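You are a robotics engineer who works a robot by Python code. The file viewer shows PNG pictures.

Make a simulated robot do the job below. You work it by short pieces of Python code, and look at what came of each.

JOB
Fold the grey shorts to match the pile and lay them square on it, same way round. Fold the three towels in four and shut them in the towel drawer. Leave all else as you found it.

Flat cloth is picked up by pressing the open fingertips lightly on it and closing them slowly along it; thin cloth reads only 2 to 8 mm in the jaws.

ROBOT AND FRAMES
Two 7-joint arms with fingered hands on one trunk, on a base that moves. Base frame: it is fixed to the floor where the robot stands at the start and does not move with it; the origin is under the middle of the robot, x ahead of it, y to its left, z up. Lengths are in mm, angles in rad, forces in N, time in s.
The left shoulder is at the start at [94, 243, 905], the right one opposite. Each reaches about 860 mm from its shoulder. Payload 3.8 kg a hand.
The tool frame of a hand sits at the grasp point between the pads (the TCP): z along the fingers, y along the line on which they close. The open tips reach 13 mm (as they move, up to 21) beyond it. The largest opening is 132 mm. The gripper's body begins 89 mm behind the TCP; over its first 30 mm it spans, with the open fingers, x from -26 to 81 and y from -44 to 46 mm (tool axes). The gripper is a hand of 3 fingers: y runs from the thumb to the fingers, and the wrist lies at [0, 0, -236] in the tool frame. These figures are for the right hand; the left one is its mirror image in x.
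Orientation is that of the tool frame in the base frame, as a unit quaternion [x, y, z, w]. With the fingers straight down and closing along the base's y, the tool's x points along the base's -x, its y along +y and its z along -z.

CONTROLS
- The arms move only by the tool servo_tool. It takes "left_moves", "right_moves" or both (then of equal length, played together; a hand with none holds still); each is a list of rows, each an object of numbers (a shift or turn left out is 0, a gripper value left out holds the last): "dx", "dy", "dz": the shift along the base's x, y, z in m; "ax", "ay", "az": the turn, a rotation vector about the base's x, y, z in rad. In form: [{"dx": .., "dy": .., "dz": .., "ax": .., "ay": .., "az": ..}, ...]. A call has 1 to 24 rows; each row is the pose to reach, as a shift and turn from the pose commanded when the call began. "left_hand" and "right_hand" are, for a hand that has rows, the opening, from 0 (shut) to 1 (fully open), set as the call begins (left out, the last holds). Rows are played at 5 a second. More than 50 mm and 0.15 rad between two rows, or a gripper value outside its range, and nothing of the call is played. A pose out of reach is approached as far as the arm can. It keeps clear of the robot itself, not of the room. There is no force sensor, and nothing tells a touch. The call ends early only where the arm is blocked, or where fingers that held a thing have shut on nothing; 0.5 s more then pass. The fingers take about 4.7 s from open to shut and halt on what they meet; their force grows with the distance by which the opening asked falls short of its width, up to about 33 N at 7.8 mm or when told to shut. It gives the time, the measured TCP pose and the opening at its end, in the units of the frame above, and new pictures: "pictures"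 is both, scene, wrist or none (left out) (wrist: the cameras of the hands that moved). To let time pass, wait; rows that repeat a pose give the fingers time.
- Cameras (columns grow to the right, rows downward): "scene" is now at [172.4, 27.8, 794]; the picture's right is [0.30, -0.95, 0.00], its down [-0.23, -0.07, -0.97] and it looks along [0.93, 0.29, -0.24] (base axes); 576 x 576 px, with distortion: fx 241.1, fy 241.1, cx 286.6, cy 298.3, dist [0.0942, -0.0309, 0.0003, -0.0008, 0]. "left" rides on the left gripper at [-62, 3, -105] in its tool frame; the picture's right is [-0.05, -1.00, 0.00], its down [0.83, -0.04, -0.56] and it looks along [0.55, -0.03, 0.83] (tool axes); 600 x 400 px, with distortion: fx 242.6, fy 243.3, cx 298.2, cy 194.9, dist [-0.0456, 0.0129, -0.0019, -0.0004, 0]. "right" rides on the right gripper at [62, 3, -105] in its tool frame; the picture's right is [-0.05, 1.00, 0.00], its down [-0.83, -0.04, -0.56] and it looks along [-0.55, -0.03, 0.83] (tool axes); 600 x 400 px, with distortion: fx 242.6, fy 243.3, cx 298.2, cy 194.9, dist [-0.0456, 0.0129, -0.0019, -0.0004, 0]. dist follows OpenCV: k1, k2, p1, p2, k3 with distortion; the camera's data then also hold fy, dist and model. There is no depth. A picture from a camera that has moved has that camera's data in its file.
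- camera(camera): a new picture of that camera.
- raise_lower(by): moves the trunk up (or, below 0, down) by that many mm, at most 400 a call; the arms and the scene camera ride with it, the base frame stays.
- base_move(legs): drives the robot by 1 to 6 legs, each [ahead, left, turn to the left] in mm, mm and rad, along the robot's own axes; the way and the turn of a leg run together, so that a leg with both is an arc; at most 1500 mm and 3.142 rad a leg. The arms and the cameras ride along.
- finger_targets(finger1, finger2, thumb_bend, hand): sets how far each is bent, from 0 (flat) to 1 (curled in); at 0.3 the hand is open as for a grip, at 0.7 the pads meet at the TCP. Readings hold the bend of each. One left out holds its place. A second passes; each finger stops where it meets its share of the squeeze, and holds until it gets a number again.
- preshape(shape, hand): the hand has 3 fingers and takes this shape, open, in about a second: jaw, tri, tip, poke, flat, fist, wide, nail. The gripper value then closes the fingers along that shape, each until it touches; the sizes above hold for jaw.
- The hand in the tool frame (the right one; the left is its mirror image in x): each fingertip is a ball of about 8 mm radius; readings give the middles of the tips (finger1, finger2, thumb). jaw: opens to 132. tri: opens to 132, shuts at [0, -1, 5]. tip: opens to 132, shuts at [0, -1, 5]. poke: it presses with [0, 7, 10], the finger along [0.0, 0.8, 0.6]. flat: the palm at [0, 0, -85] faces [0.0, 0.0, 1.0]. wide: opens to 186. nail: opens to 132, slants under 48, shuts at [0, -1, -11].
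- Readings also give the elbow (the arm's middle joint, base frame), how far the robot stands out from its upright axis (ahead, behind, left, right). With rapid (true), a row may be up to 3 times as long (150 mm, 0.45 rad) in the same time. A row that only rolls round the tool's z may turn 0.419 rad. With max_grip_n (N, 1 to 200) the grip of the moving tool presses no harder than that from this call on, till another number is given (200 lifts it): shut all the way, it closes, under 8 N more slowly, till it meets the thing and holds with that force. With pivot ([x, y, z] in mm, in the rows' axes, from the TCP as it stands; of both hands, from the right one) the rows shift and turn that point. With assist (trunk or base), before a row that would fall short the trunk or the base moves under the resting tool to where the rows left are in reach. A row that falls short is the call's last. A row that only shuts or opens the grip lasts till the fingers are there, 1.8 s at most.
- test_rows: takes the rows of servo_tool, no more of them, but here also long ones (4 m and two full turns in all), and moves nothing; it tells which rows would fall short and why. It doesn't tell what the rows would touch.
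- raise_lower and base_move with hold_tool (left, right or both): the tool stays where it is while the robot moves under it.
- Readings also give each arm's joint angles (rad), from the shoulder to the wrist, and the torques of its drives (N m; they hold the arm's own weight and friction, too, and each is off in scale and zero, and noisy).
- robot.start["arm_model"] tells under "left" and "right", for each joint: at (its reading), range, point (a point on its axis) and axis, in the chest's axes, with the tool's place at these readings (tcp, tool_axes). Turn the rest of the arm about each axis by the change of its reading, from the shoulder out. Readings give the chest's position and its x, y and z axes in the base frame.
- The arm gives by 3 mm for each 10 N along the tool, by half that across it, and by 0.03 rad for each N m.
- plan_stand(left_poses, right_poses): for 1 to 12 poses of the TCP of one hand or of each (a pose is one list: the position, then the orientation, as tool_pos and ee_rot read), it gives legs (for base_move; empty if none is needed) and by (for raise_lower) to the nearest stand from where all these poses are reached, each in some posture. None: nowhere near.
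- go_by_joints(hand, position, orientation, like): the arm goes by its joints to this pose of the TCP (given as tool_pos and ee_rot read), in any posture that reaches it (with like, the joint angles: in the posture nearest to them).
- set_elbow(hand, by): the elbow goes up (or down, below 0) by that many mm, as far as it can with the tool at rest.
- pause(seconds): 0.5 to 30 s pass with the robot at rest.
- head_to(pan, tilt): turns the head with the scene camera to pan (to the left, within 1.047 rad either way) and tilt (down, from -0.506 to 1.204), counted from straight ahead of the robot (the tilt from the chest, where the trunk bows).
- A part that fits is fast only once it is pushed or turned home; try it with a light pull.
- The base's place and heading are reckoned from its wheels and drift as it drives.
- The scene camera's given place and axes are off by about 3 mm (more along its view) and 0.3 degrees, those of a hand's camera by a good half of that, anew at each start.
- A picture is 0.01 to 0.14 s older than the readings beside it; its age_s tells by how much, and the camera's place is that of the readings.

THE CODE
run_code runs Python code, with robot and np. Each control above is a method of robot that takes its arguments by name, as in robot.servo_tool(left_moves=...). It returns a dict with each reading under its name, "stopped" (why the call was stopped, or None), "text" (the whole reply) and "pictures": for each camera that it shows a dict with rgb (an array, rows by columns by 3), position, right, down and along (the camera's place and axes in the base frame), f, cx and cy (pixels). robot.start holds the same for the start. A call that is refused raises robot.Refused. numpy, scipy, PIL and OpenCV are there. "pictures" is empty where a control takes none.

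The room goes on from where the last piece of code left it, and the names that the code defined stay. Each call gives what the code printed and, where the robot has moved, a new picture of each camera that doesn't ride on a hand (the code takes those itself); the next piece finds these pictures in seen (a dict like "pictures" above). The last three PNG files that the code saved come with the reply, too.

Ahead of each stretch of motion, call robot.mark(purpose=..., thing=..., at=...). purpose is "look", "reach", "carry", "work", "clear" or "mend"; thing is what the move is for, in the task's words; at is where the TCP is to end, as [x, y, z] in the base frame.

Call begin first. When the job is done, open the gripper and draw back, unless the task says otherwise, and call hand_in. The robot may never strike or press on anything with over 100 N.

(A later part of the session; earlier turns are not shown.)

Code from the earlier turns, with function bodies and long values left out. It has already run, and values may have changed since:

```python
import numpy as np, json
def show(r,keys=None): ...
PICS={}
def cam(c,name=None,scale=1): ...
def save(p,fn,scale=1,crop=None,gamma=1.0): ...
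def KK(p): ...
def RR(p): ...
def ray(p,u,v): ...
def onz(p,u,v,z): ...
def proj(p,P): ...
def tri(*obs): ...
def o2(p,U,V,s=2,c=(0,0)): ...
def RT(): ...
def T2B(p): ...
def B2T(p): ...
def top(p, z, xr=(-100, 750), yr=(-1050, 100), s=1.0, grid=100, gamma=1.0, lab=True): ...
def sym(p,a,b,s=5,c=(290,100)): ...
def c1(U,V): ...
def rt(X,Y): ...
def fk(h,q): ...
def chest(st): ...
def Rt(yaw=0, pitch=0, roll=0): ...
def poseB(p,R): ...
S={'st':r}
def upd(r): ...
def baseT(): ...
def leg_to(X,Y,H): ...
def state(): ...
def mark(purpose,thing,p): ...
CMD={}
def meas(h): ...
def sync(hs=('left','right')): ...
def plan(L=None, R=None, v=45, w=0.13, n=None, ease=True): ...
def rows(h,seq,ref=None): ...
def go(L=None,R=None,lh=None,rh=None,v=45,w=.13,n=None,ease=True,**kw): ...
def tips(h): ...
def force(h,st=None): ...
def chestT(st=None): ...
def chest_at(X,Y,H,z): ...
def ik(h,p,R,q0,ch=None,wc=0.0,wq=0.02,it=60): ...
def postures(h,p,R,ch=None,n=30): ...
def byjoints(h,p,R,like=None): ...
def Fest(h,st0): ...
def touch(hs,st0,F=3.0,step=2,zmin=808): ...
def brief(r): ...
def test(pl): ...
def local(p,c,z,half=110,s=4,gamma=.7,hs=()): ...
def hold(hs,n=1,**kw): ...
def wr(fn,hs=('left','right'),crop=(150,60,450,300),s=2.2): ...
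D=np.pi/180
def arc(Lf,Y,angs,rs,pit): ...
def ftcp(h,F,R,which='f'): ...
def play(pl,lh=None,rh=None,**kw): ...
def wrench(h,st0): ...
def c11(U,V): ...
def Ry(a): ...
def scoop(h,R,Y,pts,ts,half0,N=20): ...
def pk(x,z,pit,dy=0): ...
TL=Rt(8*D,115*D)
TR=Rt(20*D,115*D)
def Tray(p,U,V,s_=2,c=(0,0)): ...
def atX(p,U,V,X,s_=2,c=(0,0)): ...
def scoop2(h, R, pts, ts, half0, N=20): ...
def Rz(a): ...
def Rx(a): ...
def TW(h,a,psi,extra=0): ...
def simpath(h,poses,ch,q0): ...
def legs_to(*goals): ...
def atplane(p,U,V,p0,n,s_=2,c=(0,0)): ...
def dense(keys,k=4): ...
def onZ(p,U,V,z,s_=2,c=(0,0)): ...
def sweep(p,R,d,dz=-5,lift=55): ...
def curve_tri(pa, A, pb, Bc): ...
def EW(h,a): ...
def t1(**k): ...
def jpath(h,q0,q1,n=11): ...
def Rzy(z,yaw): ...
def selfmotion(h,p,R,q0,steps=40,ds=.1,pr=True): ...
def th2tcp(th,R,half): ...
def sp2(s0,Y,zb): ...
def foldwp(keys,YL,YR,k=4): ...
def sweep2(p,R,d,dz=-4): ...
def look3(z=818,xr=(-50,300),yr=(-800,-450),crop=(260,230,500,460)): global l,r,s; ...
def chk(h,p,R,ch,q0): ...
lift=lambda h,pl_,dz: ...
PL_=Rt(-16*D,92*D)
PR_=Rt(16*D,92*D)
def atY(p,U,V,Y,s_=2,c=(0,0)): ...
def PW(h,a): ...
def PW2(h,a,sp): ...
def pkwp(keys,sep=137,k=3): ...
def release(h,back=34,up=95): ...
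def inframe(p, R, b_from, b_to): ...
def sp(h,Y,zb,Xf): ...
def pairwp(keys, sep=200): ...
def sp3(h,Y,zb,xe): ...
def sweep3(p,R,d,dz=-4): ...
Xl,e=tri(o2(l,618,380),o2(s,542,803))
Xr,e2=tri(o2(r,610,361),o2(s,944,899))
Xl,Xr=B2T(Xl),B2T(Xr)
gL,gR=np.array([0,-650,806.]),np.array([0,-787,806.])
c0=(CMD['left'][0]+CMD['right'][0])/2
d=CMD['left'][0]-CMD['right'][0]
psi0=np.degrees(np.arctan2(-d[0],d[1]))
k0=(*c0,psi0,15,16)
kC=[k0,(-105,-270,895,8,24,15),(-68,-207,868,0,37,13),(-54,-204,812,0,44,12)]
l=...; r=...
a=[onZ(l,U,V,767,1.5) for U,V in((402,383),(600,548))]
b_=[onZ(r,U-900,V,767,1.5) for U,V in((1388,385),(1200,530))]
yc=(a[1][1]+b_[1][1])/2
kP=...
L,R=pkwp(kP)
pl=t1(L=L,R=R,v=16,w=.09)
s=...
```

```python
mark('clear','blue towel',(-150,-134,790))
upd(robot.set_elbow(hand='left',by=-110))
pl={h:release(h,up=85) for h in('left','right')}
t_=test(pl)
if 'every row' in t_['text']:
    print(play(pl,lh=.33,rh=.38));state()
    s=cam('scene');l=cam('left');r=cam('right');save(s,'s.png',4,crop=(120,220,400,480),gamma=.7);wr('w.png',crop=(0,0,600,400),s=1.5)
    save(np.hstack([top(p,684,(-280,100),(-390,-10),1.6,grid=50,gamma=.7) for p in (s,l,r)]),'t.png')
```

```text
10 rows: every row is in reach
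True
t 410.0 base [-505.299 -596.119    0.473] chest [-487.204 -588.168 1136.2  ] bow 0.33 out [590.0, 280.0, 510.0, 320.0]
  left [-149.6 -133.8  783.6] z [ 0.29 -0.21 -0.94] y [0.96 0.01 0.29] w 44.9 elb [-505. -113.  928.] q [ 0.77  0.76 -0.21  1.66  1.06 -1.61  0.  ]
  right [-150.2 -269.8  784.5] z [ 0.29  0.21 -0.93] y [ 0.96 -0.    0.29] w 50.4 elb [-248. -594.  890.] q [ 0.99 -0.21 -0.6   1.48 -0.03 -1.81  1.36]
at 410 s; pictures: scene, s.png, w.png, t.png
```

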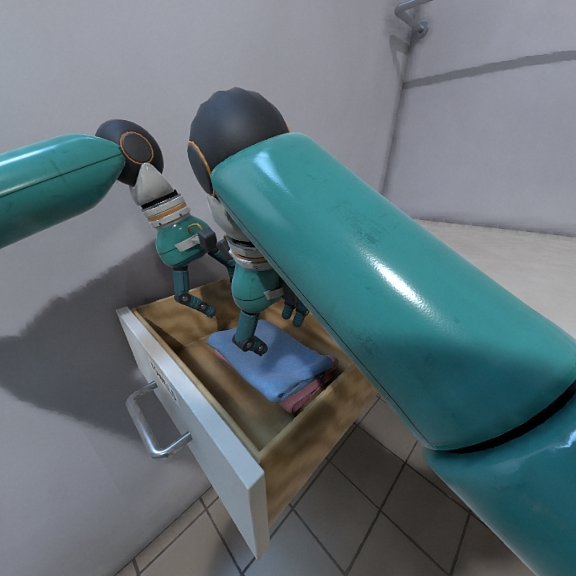

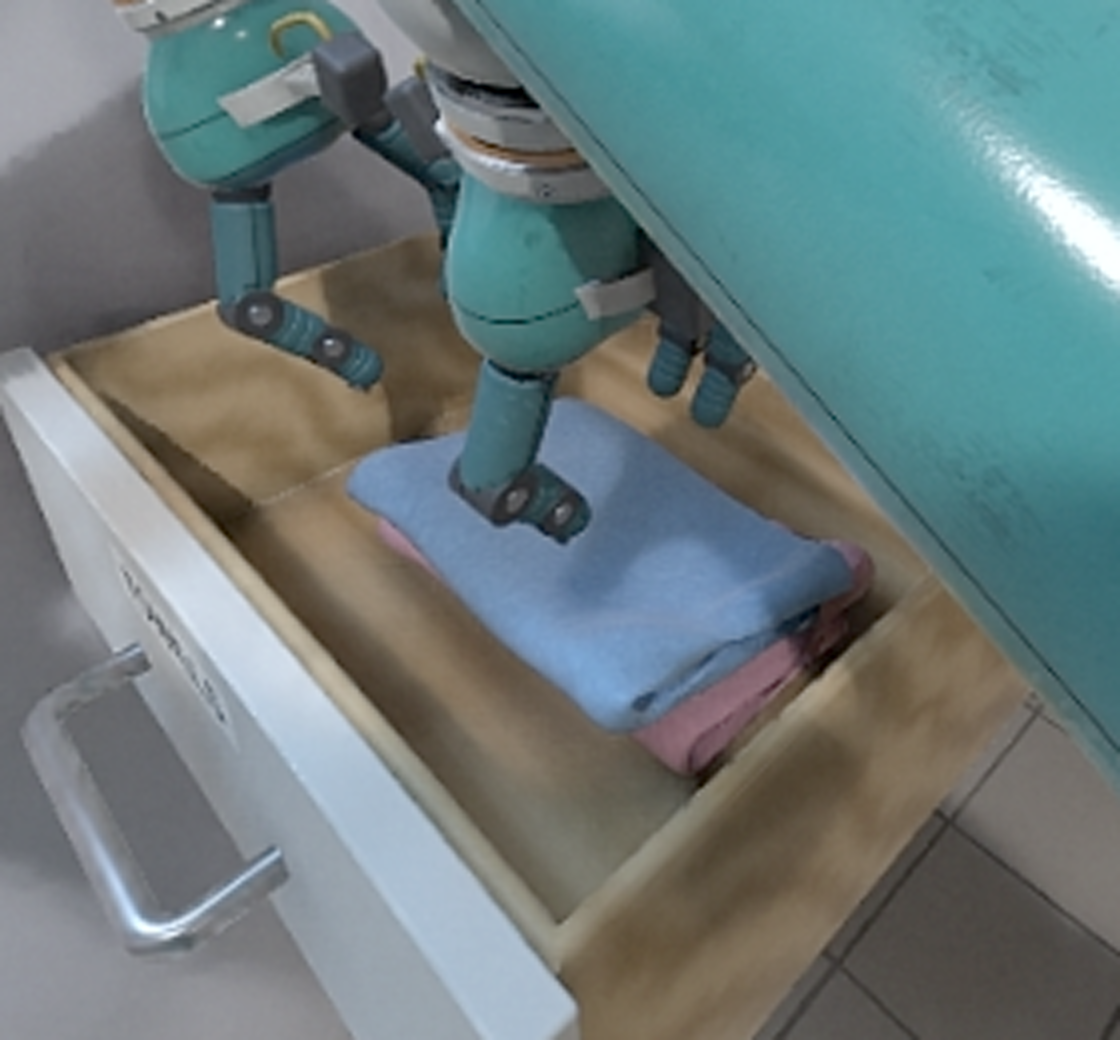

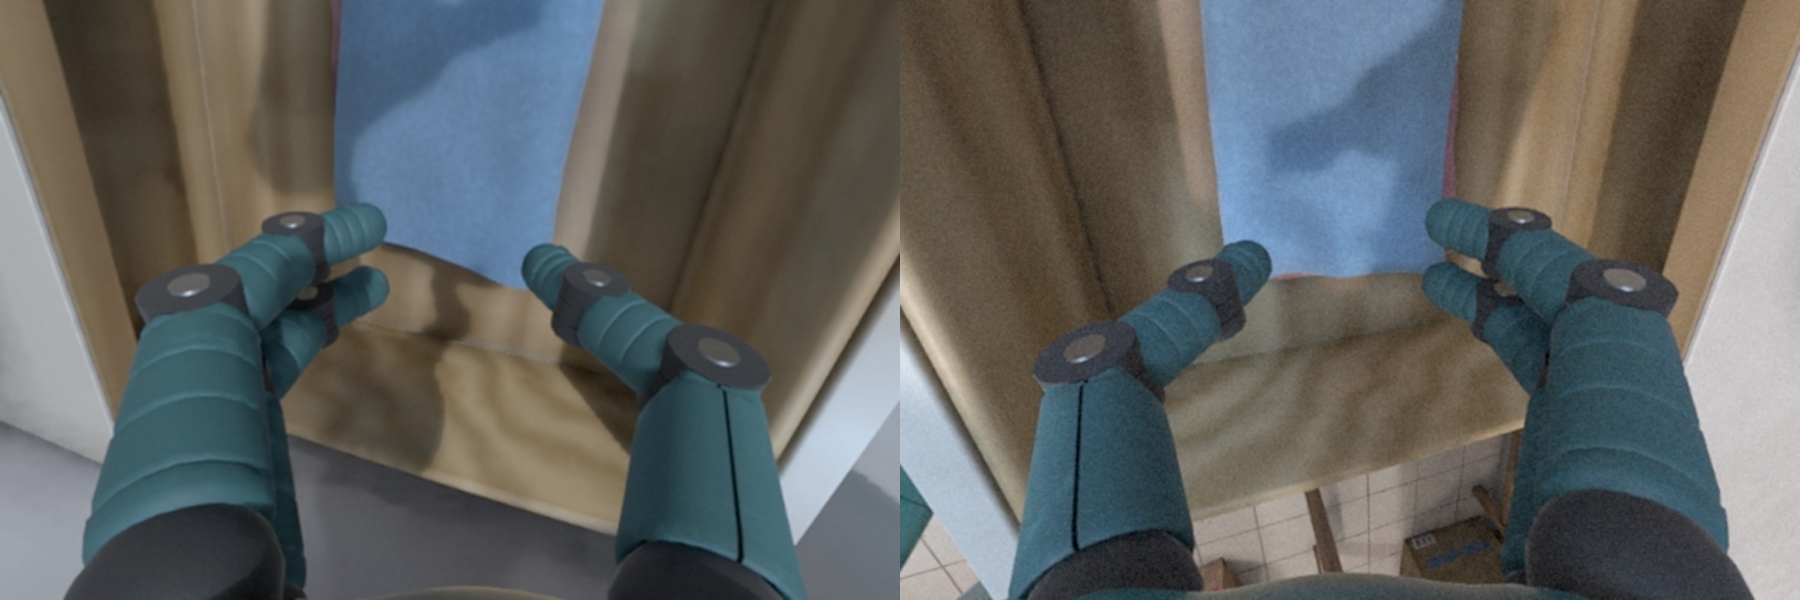

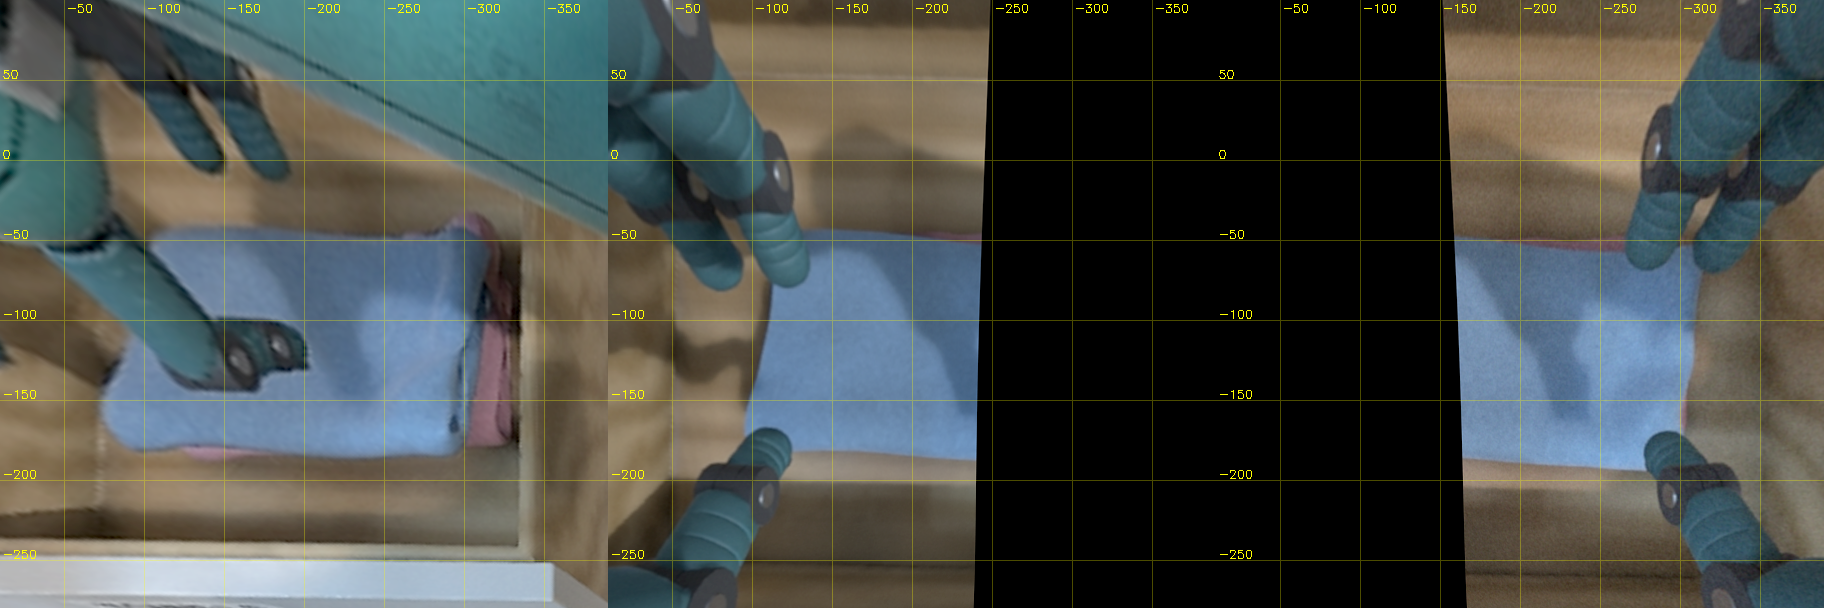

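```python
mark('reach','green towel',(455,-680,1163))
upd(robot.raise_lower(by=45));sync()
bG=(-208,-775,-0.03);b0=baseT()
gl=inframe((458,-682,1163),TL,b0,bG);gr=inframe((462,-893,1165),TR,b0,bG);print(gl[0],gr[0])
pl=t1(L=[((-120,-150,885),PW2('left',55,12)),((-40,-170,1020),Rz(.35)@PW2('left',15,8)),gl],R=[((-115,-290,885),PW2('right',55,12)),((10,-345,1020),Rz(.35)@PW2('right',15,14)),gr])
if pl and play(pl,lh=.78,rh=.78):
    state()
    upd(robot.base_move(legs=legs_to((-430,-740,0.12),bG)));sync();state()
    s=cam('scene');l=cam('left');r=cam('right');save(l,'l.png',2,gamma=.8);save(r,'r.png',2,gamma=.8);save(s,'s.png',2,gamma=.8)
    print(tips('left')[2],tips('right')[2])
```

```text
[  33.379 -193.589 1163.   ] [ 138.598 -376.526 1165.   ]
16 OK
t 415.4 base [-505.299 -596.119    0.473] chest [-516.946 -603.745 1181.   ] bow 0.14 out [720.0, 280.0, 310.0, 440.0]
  left [  33.8 -193.4 1164.7] z [0.72 0.55 0.43] y [-0.34 -0.26  0.9 ] w 101.6 elb [-402. -338.  926.] q [ 0.74 -0.07 -0.16  1.58 -1.39 -0.54  1.18]
  right [ 139.3 -376.3 1167.1] z [0.59 0.69 0.42] y [-0.28 -0.32  0.91] w 101.8 elb [-119. -800.  984.] q [ 0.84  0.54 -0.5   1.62 -1.04 -0.34  1.74]
t 419.3 base [-212.514 -764.991   -0.01 ] chest [-222.968 -769.03  1181.   ] bow 0.14 out [720.0, 280.0, 310.0, 440.0]
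  left [ 455.5 -663.  1164.9] z [0.89 0.15 0.43] y [-0.42 -0.07  0.9 ] w 101.6 elb [   4. -587.  926.] q [ 0.74 -0.07 -0.16  1.58 -1.39 -0.54  1.18]
  right [ 463.7 -873.9 1166.8] z [0.84 0.33 0.42] y [-0.39 -0.15  0.91] w 101.8 elb [   38. -1128.   983.] q [ 0.84  0.54 -0.5   1.62 -1.05 -0.35  1.74]
[ 484.705 -657.784 1111.362] [ 491.112 -863.331 1113.28 ]
at 419 s; pictures: scene, l.png, r.png, s.png
```

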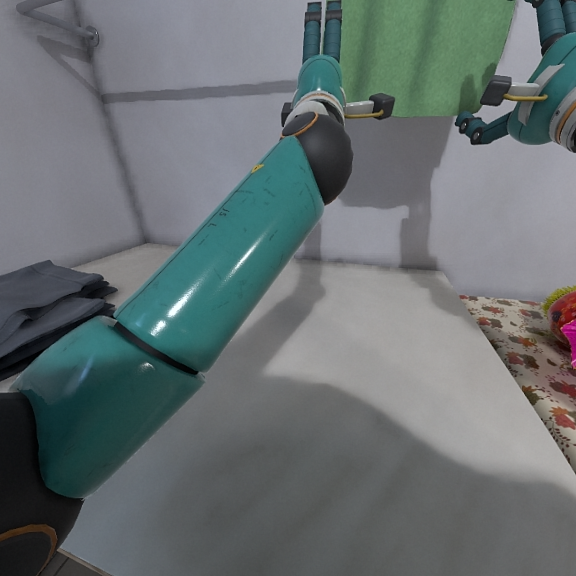

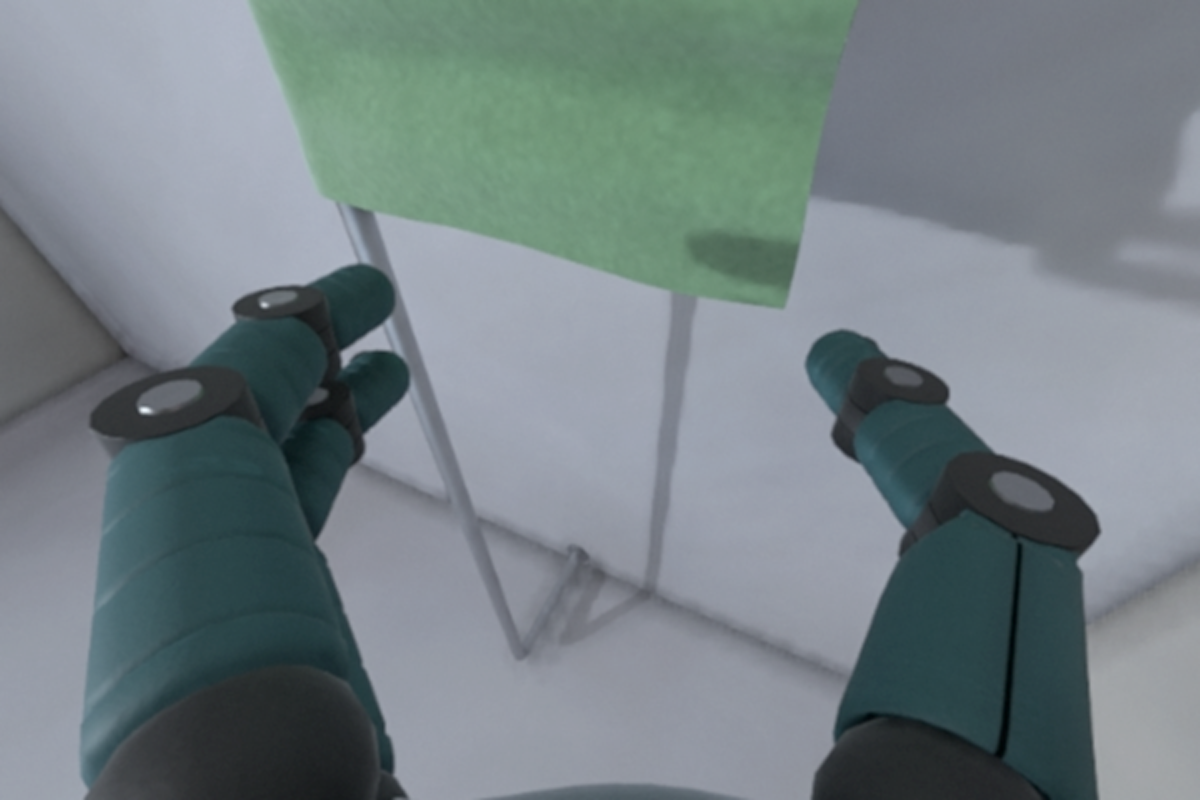

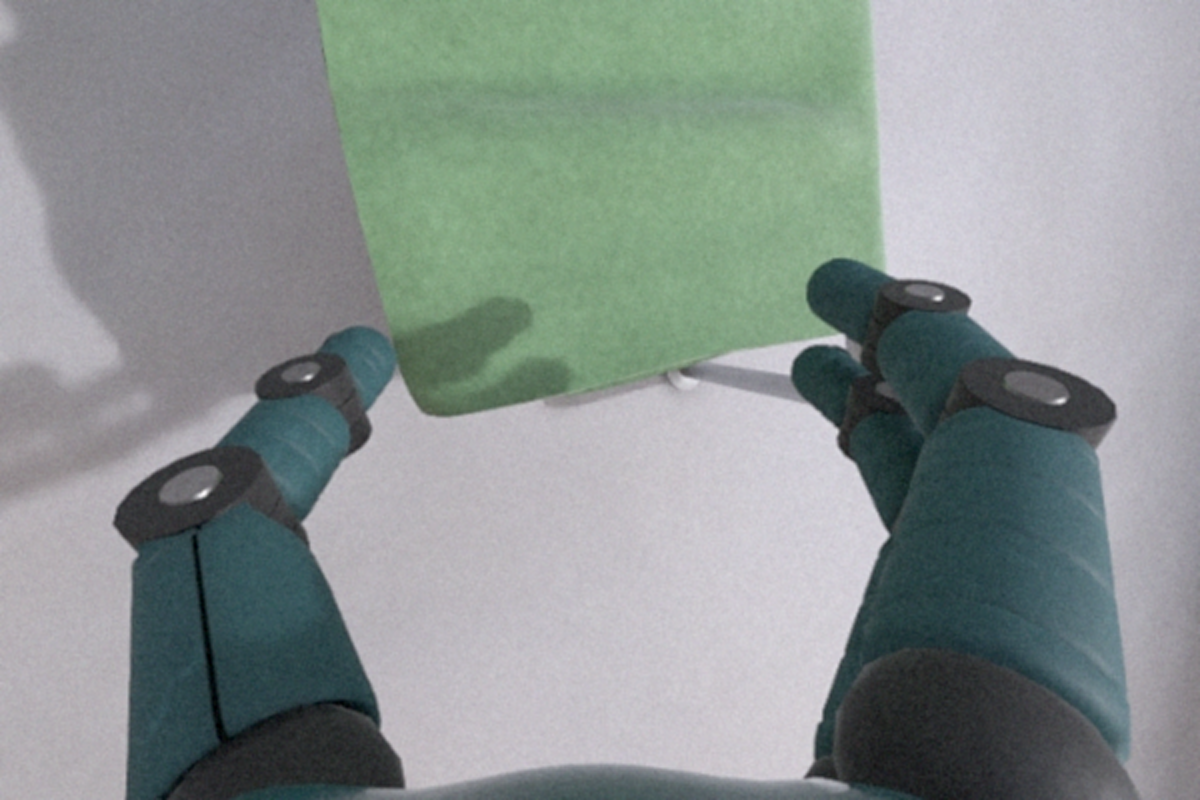

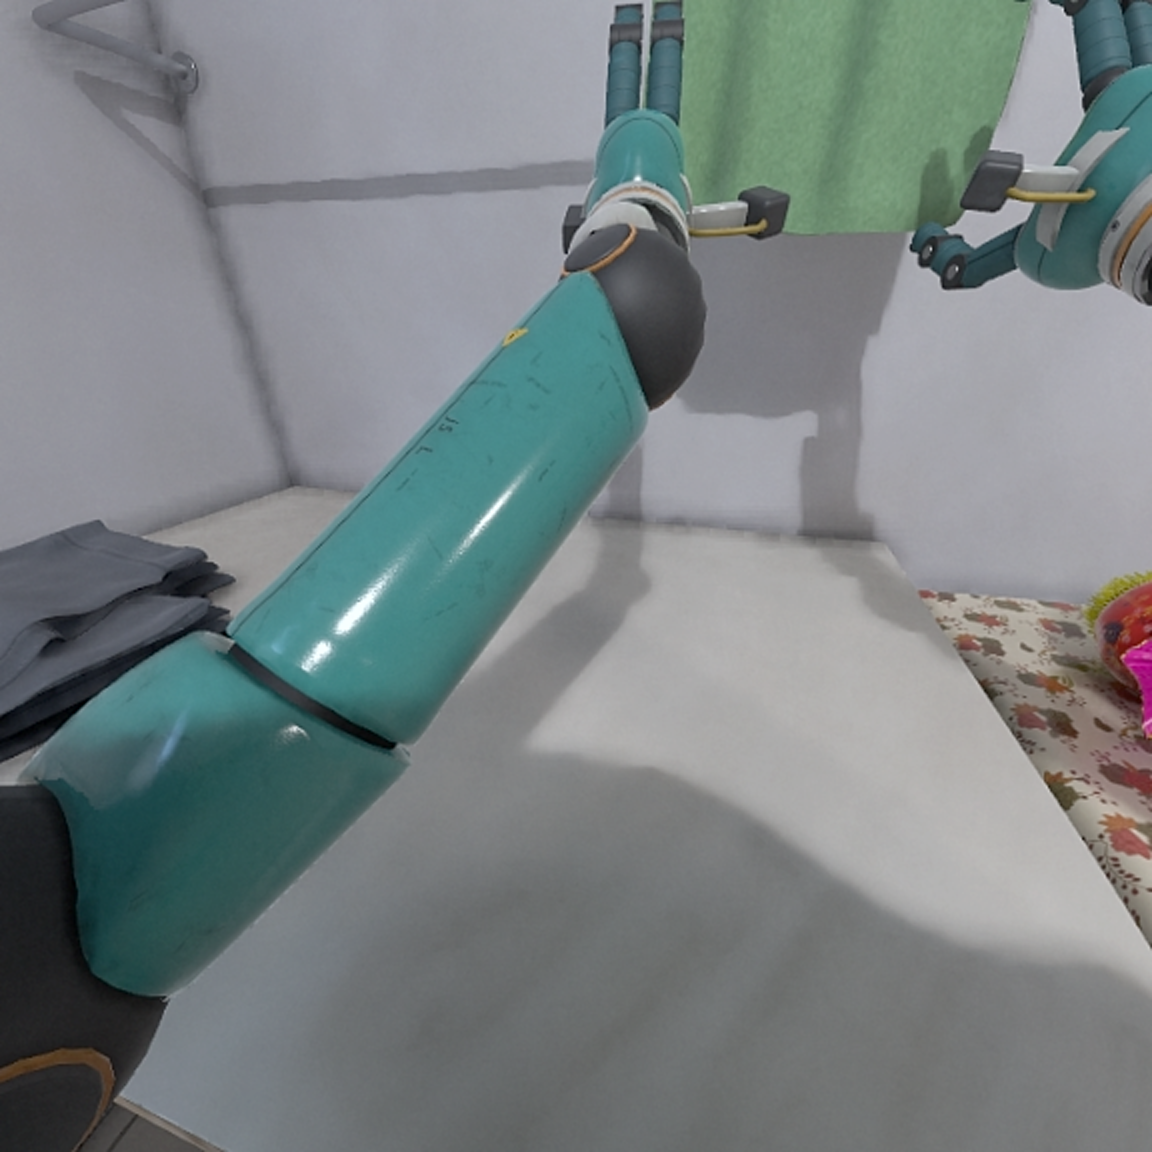

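```python
for X in (520,535,550,565):
    print(X,'BL l',atX(l,785,308,X).round(),'BR',atX(r,425,414,X).round(),'hem r',atX(r,392,340,X).round(),'r-edge',atX(r,560,395,X).round(),atX(r,740,350,X).round(),'| s',atX(s,998,125,X).round(),atX(s,945,225,X).round(),'hem s',atX(s,860,234,X).round())
s2=PICS['s20']
X,e=tri(o2(l,785,308),o2(s2,722,255));print('BL',B2T(X).round(),e)
X,e=tri(o2(r,425,414),o2(s,945,226));print('BR',B2T(X).round(),e)
X,e=tri(o2(r,425,414),o2(PICS['l20'],456,37));print('BR',B2T(X).round(),e)
save(r,'r.png',7,crop=(170,130,330,230),gamma=.8)
save(s2,'s.png',8,crop=(420,40,540,150),gamma=.8)
save(PICS['l20'],'l.png',8,crop=(140,0,260,130),gamma=.8)
```

```text
520 BL l [ 520. -652. 1126.] BR [ 520. -887. 1124.] hem r [ 520. -861. 1120.] r-edge [ 520. -894. 1171.] [ 520. -897. 1252.] | s [ 520. -890. 1181.] [ 520. -876. 1127.] hem s [ 520. -820. 1125.]
535 BL l [ 535. -644. 1127.] BR [ 535. -890. 1123.] hem r [ 535. -862. 1120.] r-edge [ 535. -898. 1175.] [ 535. -901. 1263.] | s [ 535. -894. 1184.] [ 535. -880. 1128.] hem s [ 535. -822. 1126.]
550 BL l [ 550. -635. 1127.] BR [ 550. -893. 1123.] hem r [ 550. -862. 1120.] r-edge [ 550. -901. 1179.] [ 550. -905. 1274.] | s [ 550. -899. 1188.] [ 550. -884. 1130.] hem s [ 550. -824. 1128.]
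565 BL l [ 565. -626. 1127.] BR [ 565. -896. 1123.] hem r [ 565. -863. 1119.] r-edge [ 565. -905. 1183.] [ 565. -909. 1286.] | s [ 565. -903. 1191.] [ 565. -887. 1132.] hem s [ 565. -826. 1130.]
BL [ 526. -648. 1130.] [array([-6.1, -0.3]), array([-0. ,  2.1])]
BR [ 527. -883. 1125.] [array([ 0.4, -7.7]), array([3.6, 1. ])]
BR [ 528. -895. 1122.] [array([0.2, 8.7]), array([-0.4,  2.6])]
at 419 s; pictures: r.png, s.png, l.png
```

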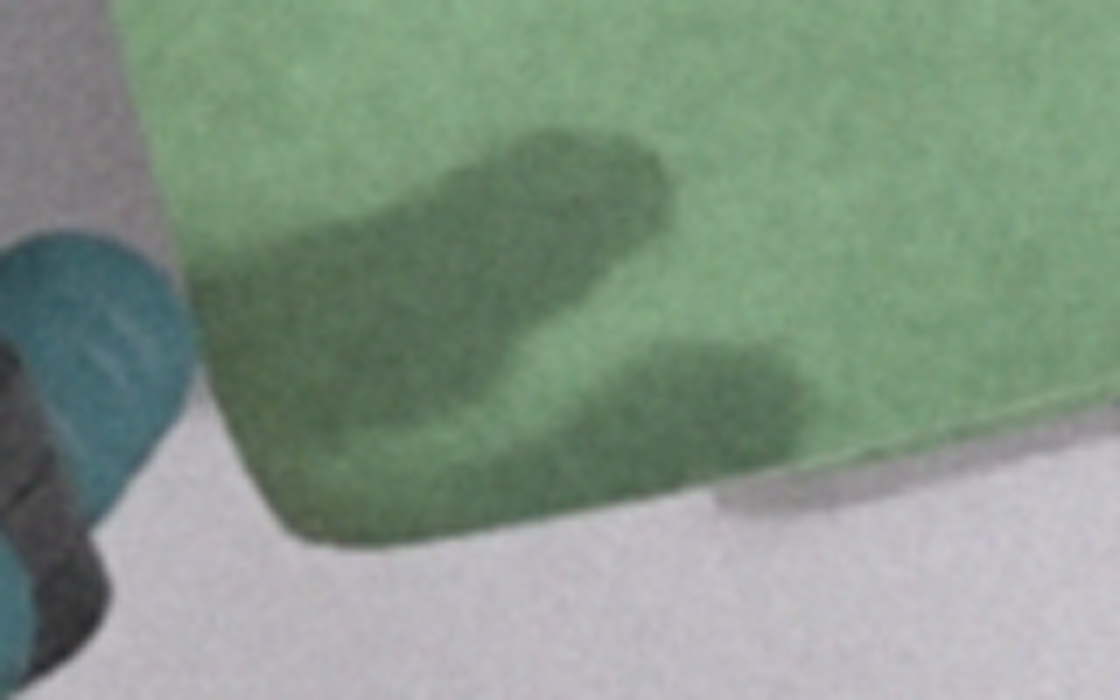

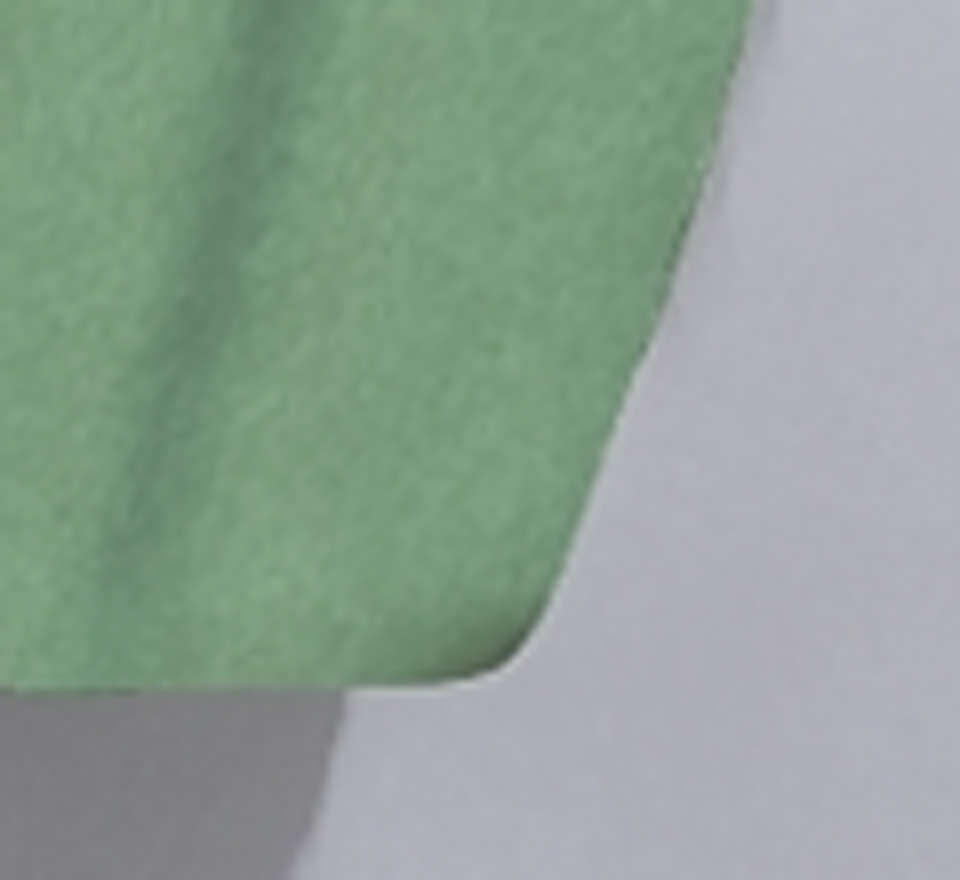

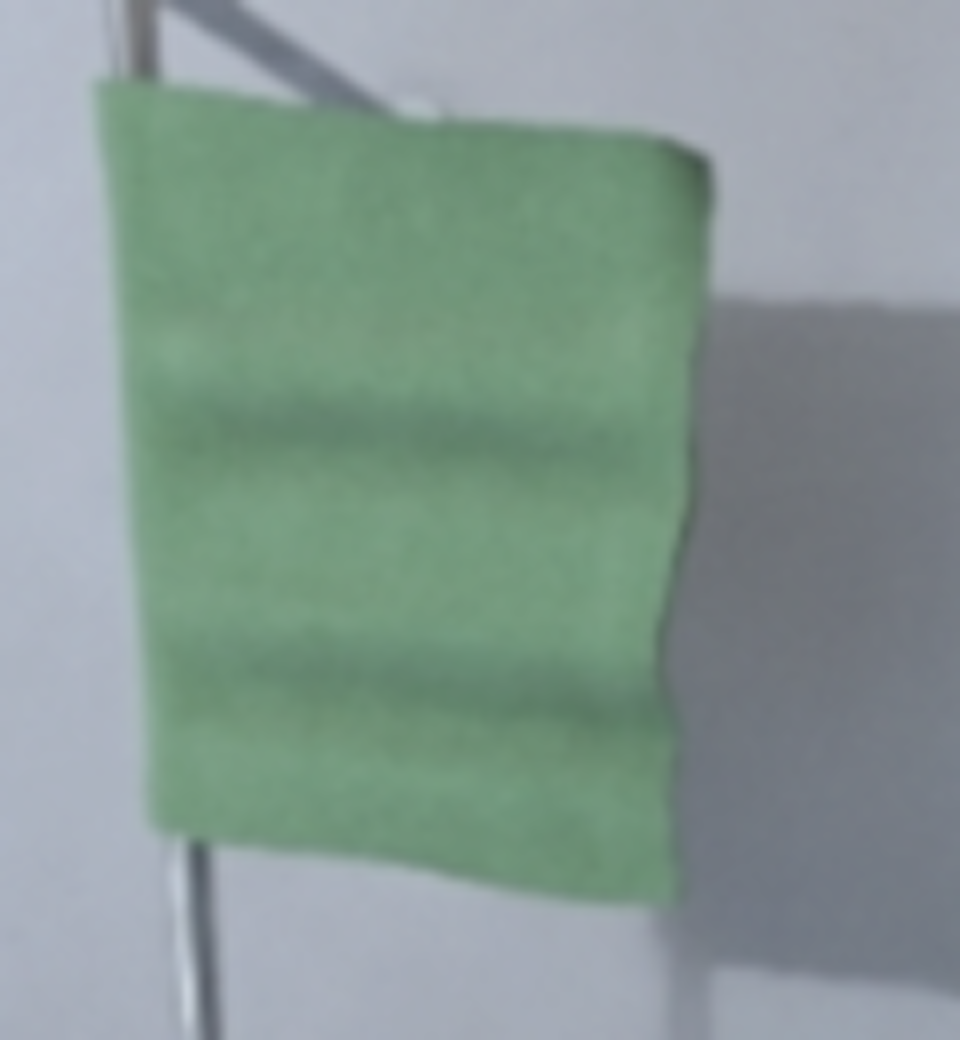

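```python
sync()
pl={'left':scoop2('left',TL,sp('left',-671,1128,533),[0,1.0,2.0,3.6],60),'right':scoop2('right',TR,sp('right',-869,1118,531),[0,1.0,2.0,3.6],60)}
t_=test(pl)
if 'every row' in t_['text']:
    mark('reach','green towel',pl['left'][-1][0])
    print(play(pl,lh=0,rh=0,max_grip_n=28)); state()
    l=cam('left');r=cam('right');save(l,'l.png',2,gamma=.8);save(r,'r.png',2,gamma=.8)
else: print(t_['text'])
```

```text
20 rows: every row is in reach
True
t 423.8 base [-212.293 -765.02    -0.01 ] chest [-222.143 -769.273 1180.9  ] bow 0.14 out [740.0, 280.0, 310.0, 370.0]
  left [ 513.7 -671.9 1166. ] z [0.9  0.13 0.42] y [-0.42 -0.06  0.91] w 0.0 elb [  47. -585.  962.] q [ 0.91 -0.02 -0.13  1.31 -1.5  -0.53  1.41]
  right [ 512.7 -871.8 1156.3] z [0.85 0.31 0.42] y [-0.4  -0.14  0.91] w 0.0 elb [   53. -1070.   974.] q [ 0.88  0.34 -0.32  1.36 -1.52 -0.16  2.03]
at 424 s; pictures: scene, l.png, r.png
```

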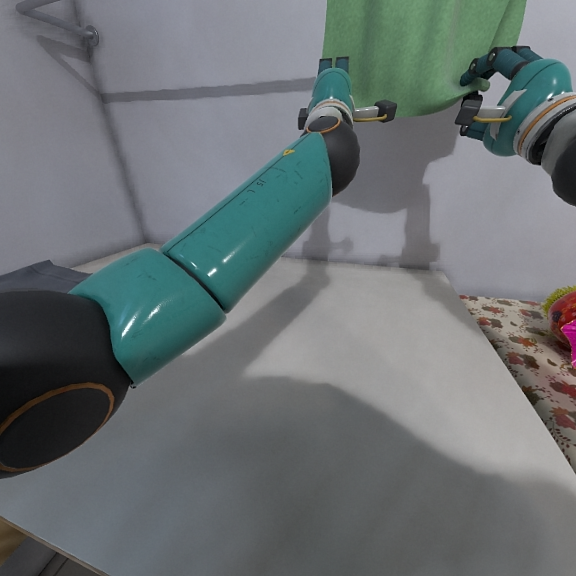

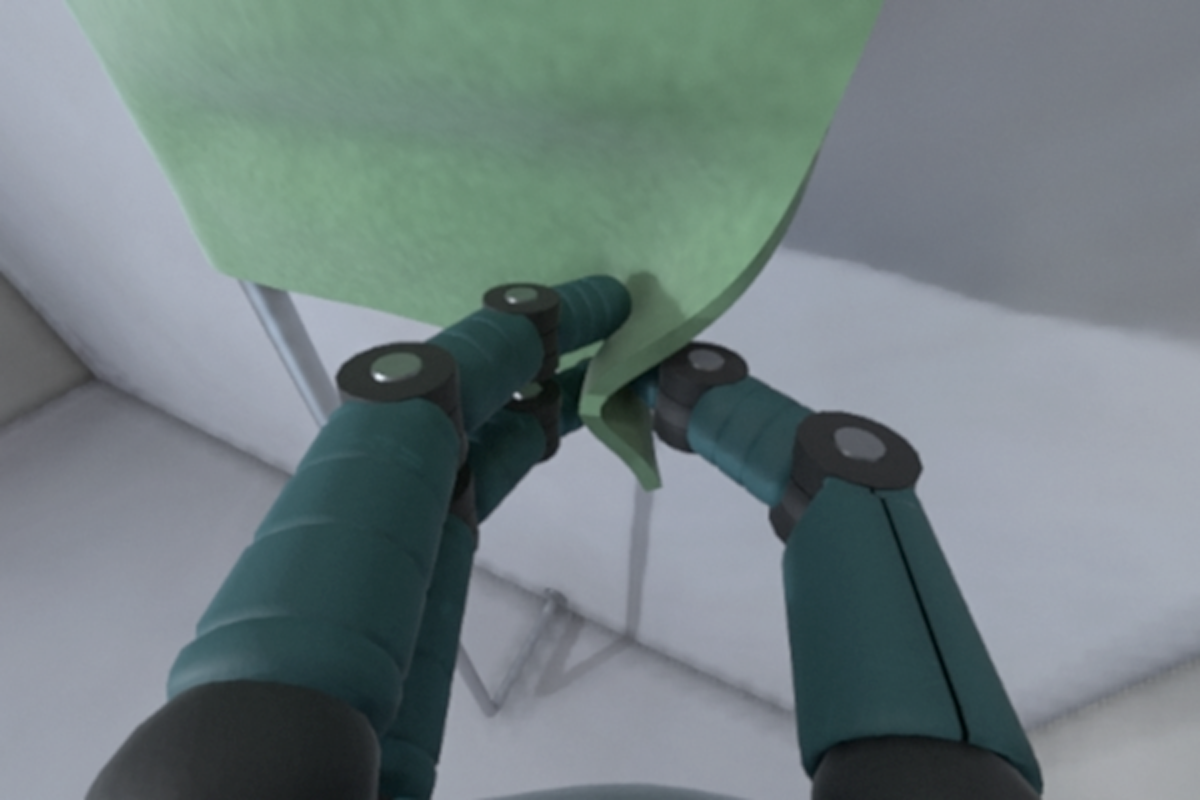

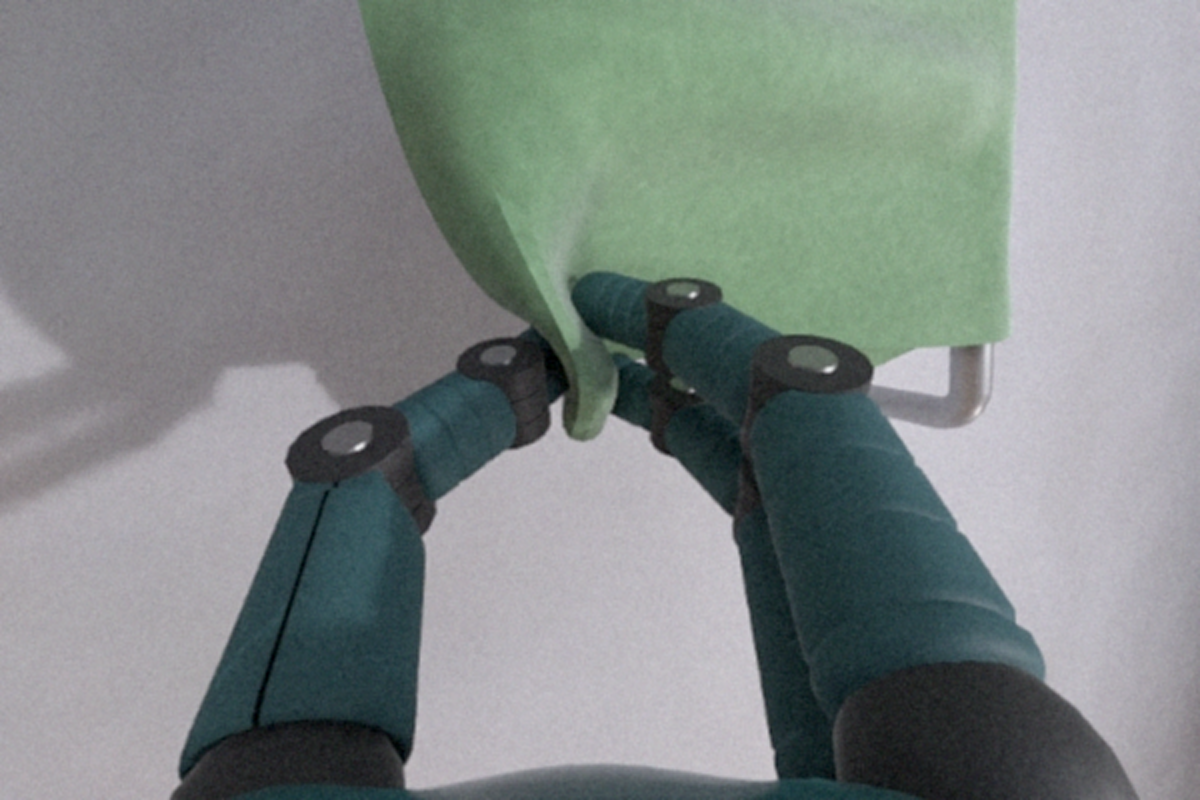

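```python
mark('carry','green towel',(335,-672,1305))
pl=t1(L=[((470,-672,1225),Ry(6*D)@TL),((335,-672,1305),Ry(22*D)@TL)],R=[((468,-872,1220),Ry(6*D)@TR),((335,-872,1305),Ry(22*D)@TR)],v=28)
if pl and play(pl):
    state()
    mark('carry','green towel',(160,-770,1305))
    upd(robot.base_move(legs=legs_to((-415,-755,-0.02),(-390,-655,-0.4)))); sync(); state()
    s=cam('scene');save(s,'s.png',2,gamma=.8);wr('w.png',crop=(100,0,500,330),s=1.6)
```

```text
10 OK
t 427.2 base [-212.293 -765.02    -0.01 ] chest [-221.7   -769.332 1180.6  ] bow 0.14 out [570.0, 280.0, 320.0, 520.0]
  left [ 335.4 -671.7 1304.8] z [0.99 0.12 0.06] y [-0.05 -0.06  1.  ] w 0.0 elb [  60. -643. 1001.] q [ 1.08 -0.17 -0.14  2.15 -0.64 -1.48  0.11]
  right [ 336.  -872.2 1304.5] z [0.95 0.31 0.07] y [-0.03 -0.14  0.99] w 0.0 elb [   64. -1218.  1172.] q [ 1.3   1.04 -0.65  2.27  0.28 -1.18  1.32]
t 430.4 base [-382.702 -656.883   -0.405] chest [-396.029 -652.921 1180.6  ] bow 0.14 out [570.0, 280.0, 320.0, 520.0]
  left [ 155.9 -775.  1305.3] z [ 0.96 -0.26  0.06] y [-0.07 -0.03  1.  ] w 0.0 elb [ -87. -645. 1002.] q [ 1.08 -0.17 -0.13  2.15 -0.64 -1.48  0.1 ]
  right [  80.  -960.6 1304.4] z [ 0.99 -0.07  0.07] y [-0.08 -0.12  0.99] w 0.0 elb [ -304. -1177.  1172.] q [ 1.3   1.04 -0.65  2.27  0.28 -1.18  1.32]
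at 432 s; pictures: scene, s.png, w.png
```

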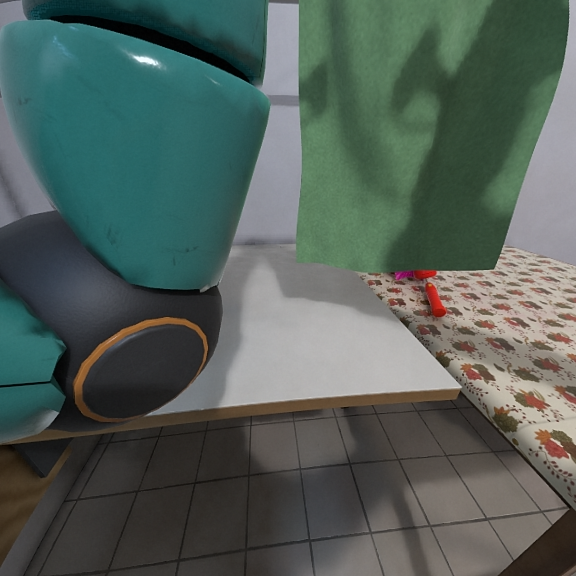

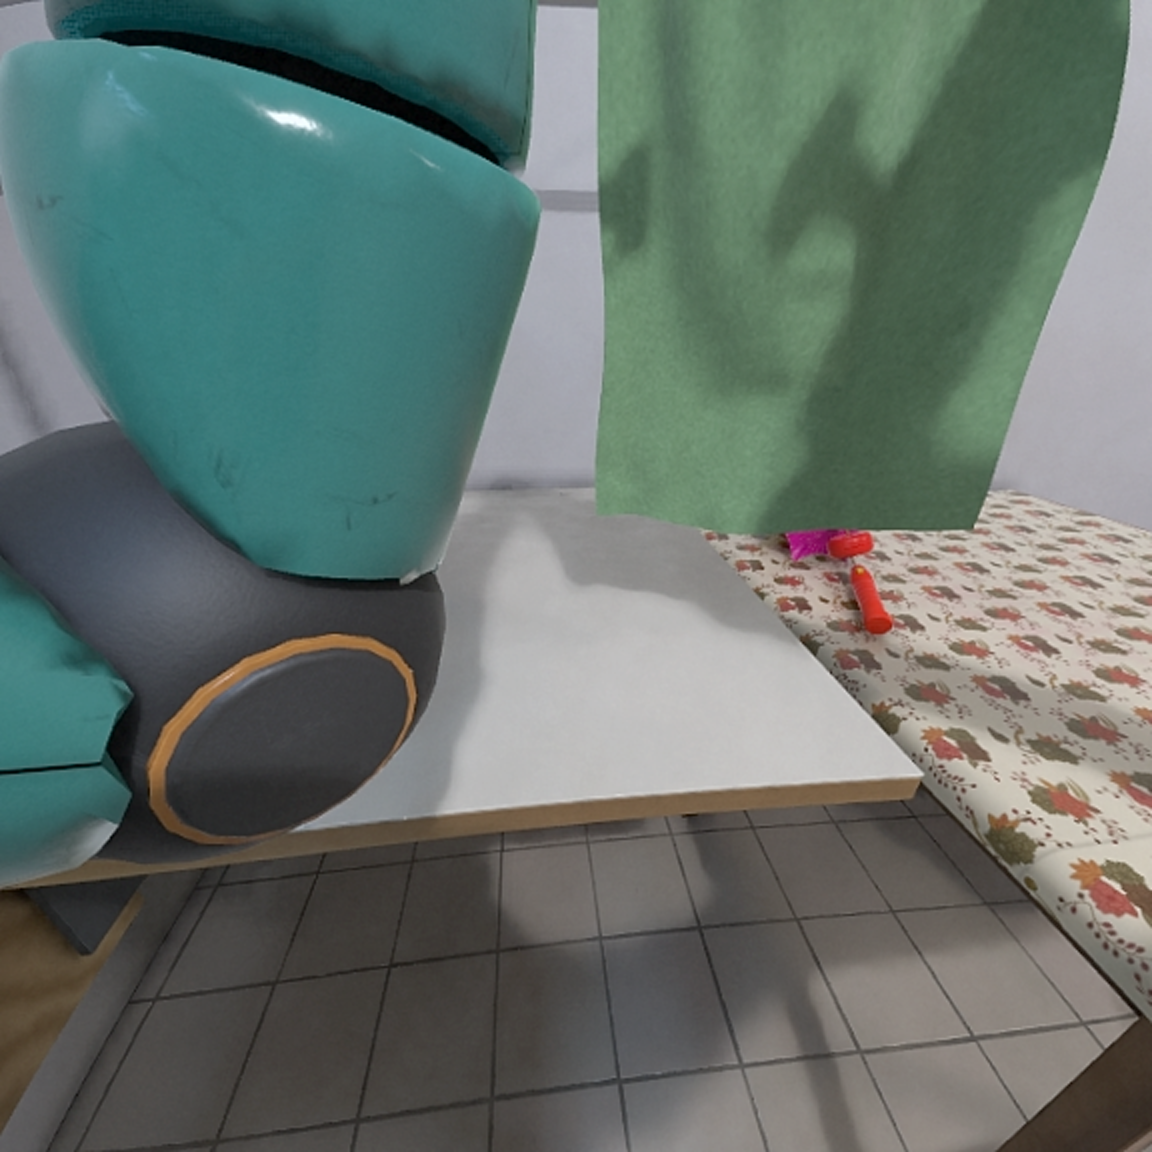

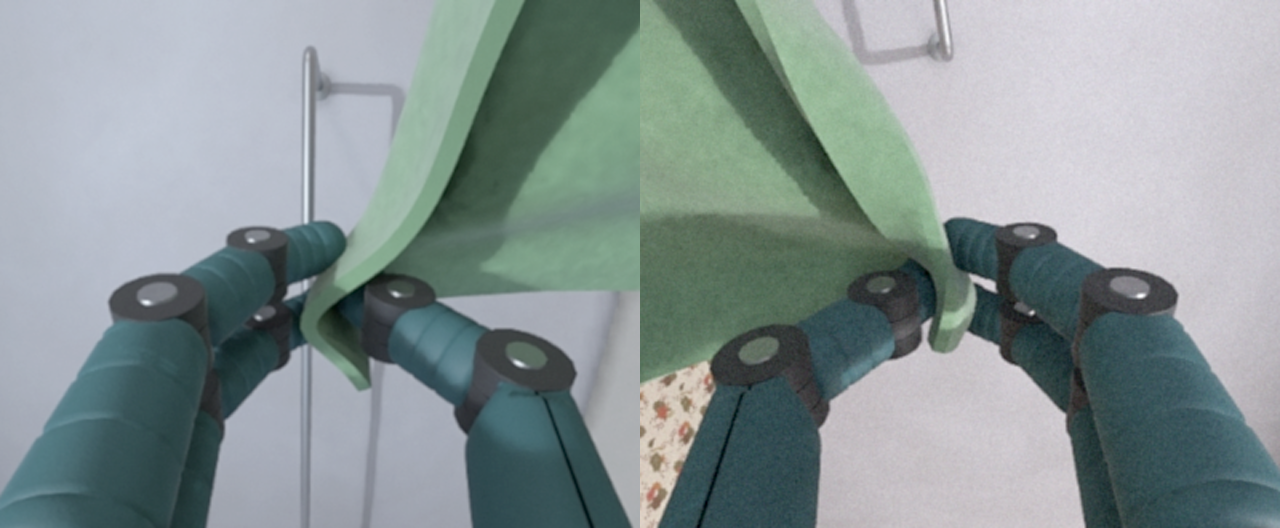

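```python
print('edge',[onZ(s,U,V,800).round() for U,V in((330,825),(600,796),(921,775))])
c0=(CMD['left'][0]+CMD['right'][0])/2;d=CMD['left'][0]-CMD['right'][0];psi0=np.degrees(np.arctan2(-d[0],d[1]));print(c0,psi0)
y0=-600;XC=119;dz=2
kA=[(*c0,psi0,22,22,0,0),(150,-720,1245,-50,60,70,dz,0),(XC,y0,1210,-90,95,120,dz,0)]
kD=[(XC,y0-55,1191,-90,94,120,dz,0),(XC,y0-115,1145,-90,91,121,dz,0),(XC,y0-175,1075,-90,88,122,dz,0),(XC,y0-215,1010,-90,86,123,dz,0)]
kE=[(XC,y0-205,975,-90,87,123,dz,0),(XC,y0-140,905,-90,92,121,0,0),(XC,y0-60,832,-90,100,118,0,0),(XC,y0,840,-90,100,118,0,0)]
L,R=pairwp(dense(kA+kD+kE))
if t1(L=L,R=R):
    L,R=pairwp(dense(kA));pl=plan(L,R,v=30,w=.11)
    mark('carry','green towel',L[-1][0])
    print(play(pl));state()
    s=cam('scene');save(s,'s.png',2,gamma=.8);wr('w.png',crop=(0,0,600,400),s=1.5)
```

```text
edge [array([  19., -584.,  800.]), array([  21., -749.,  800.]), array([  20., -964.,  800.])]
[ 117.951 -867.817 1304.85 ] -22.24082652149705
31 OK
True
t 440.8 base [-382.64  -656.755   -0.405] chest [-395.487 -653.263 1180.1  ] bow 0.14 out [560.0, 280.0, 540.0, 310.0]
  left [ 219.  -600.1 1210.3] z [ 0.13 -0.34 -0.93] y [-0.06 -0.94  0.34] w 0.0 elb [  18. -321. 1286.] q [ 1.71  1.29 -0.94  1.39  1.84 -1.7  -0.61]
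  right [  18.7 -600.2 1211.4] z [ 0.31  0.06 -0.95] y [-0.14 -0.98 -0.11] w 0.0 elb [-161. -881. 1353.] q [ 2.24  0.21 -1.05  1.29  1.7  -1.66  2.97]
at 442 s; pictures: scene, s.png, w.png
```

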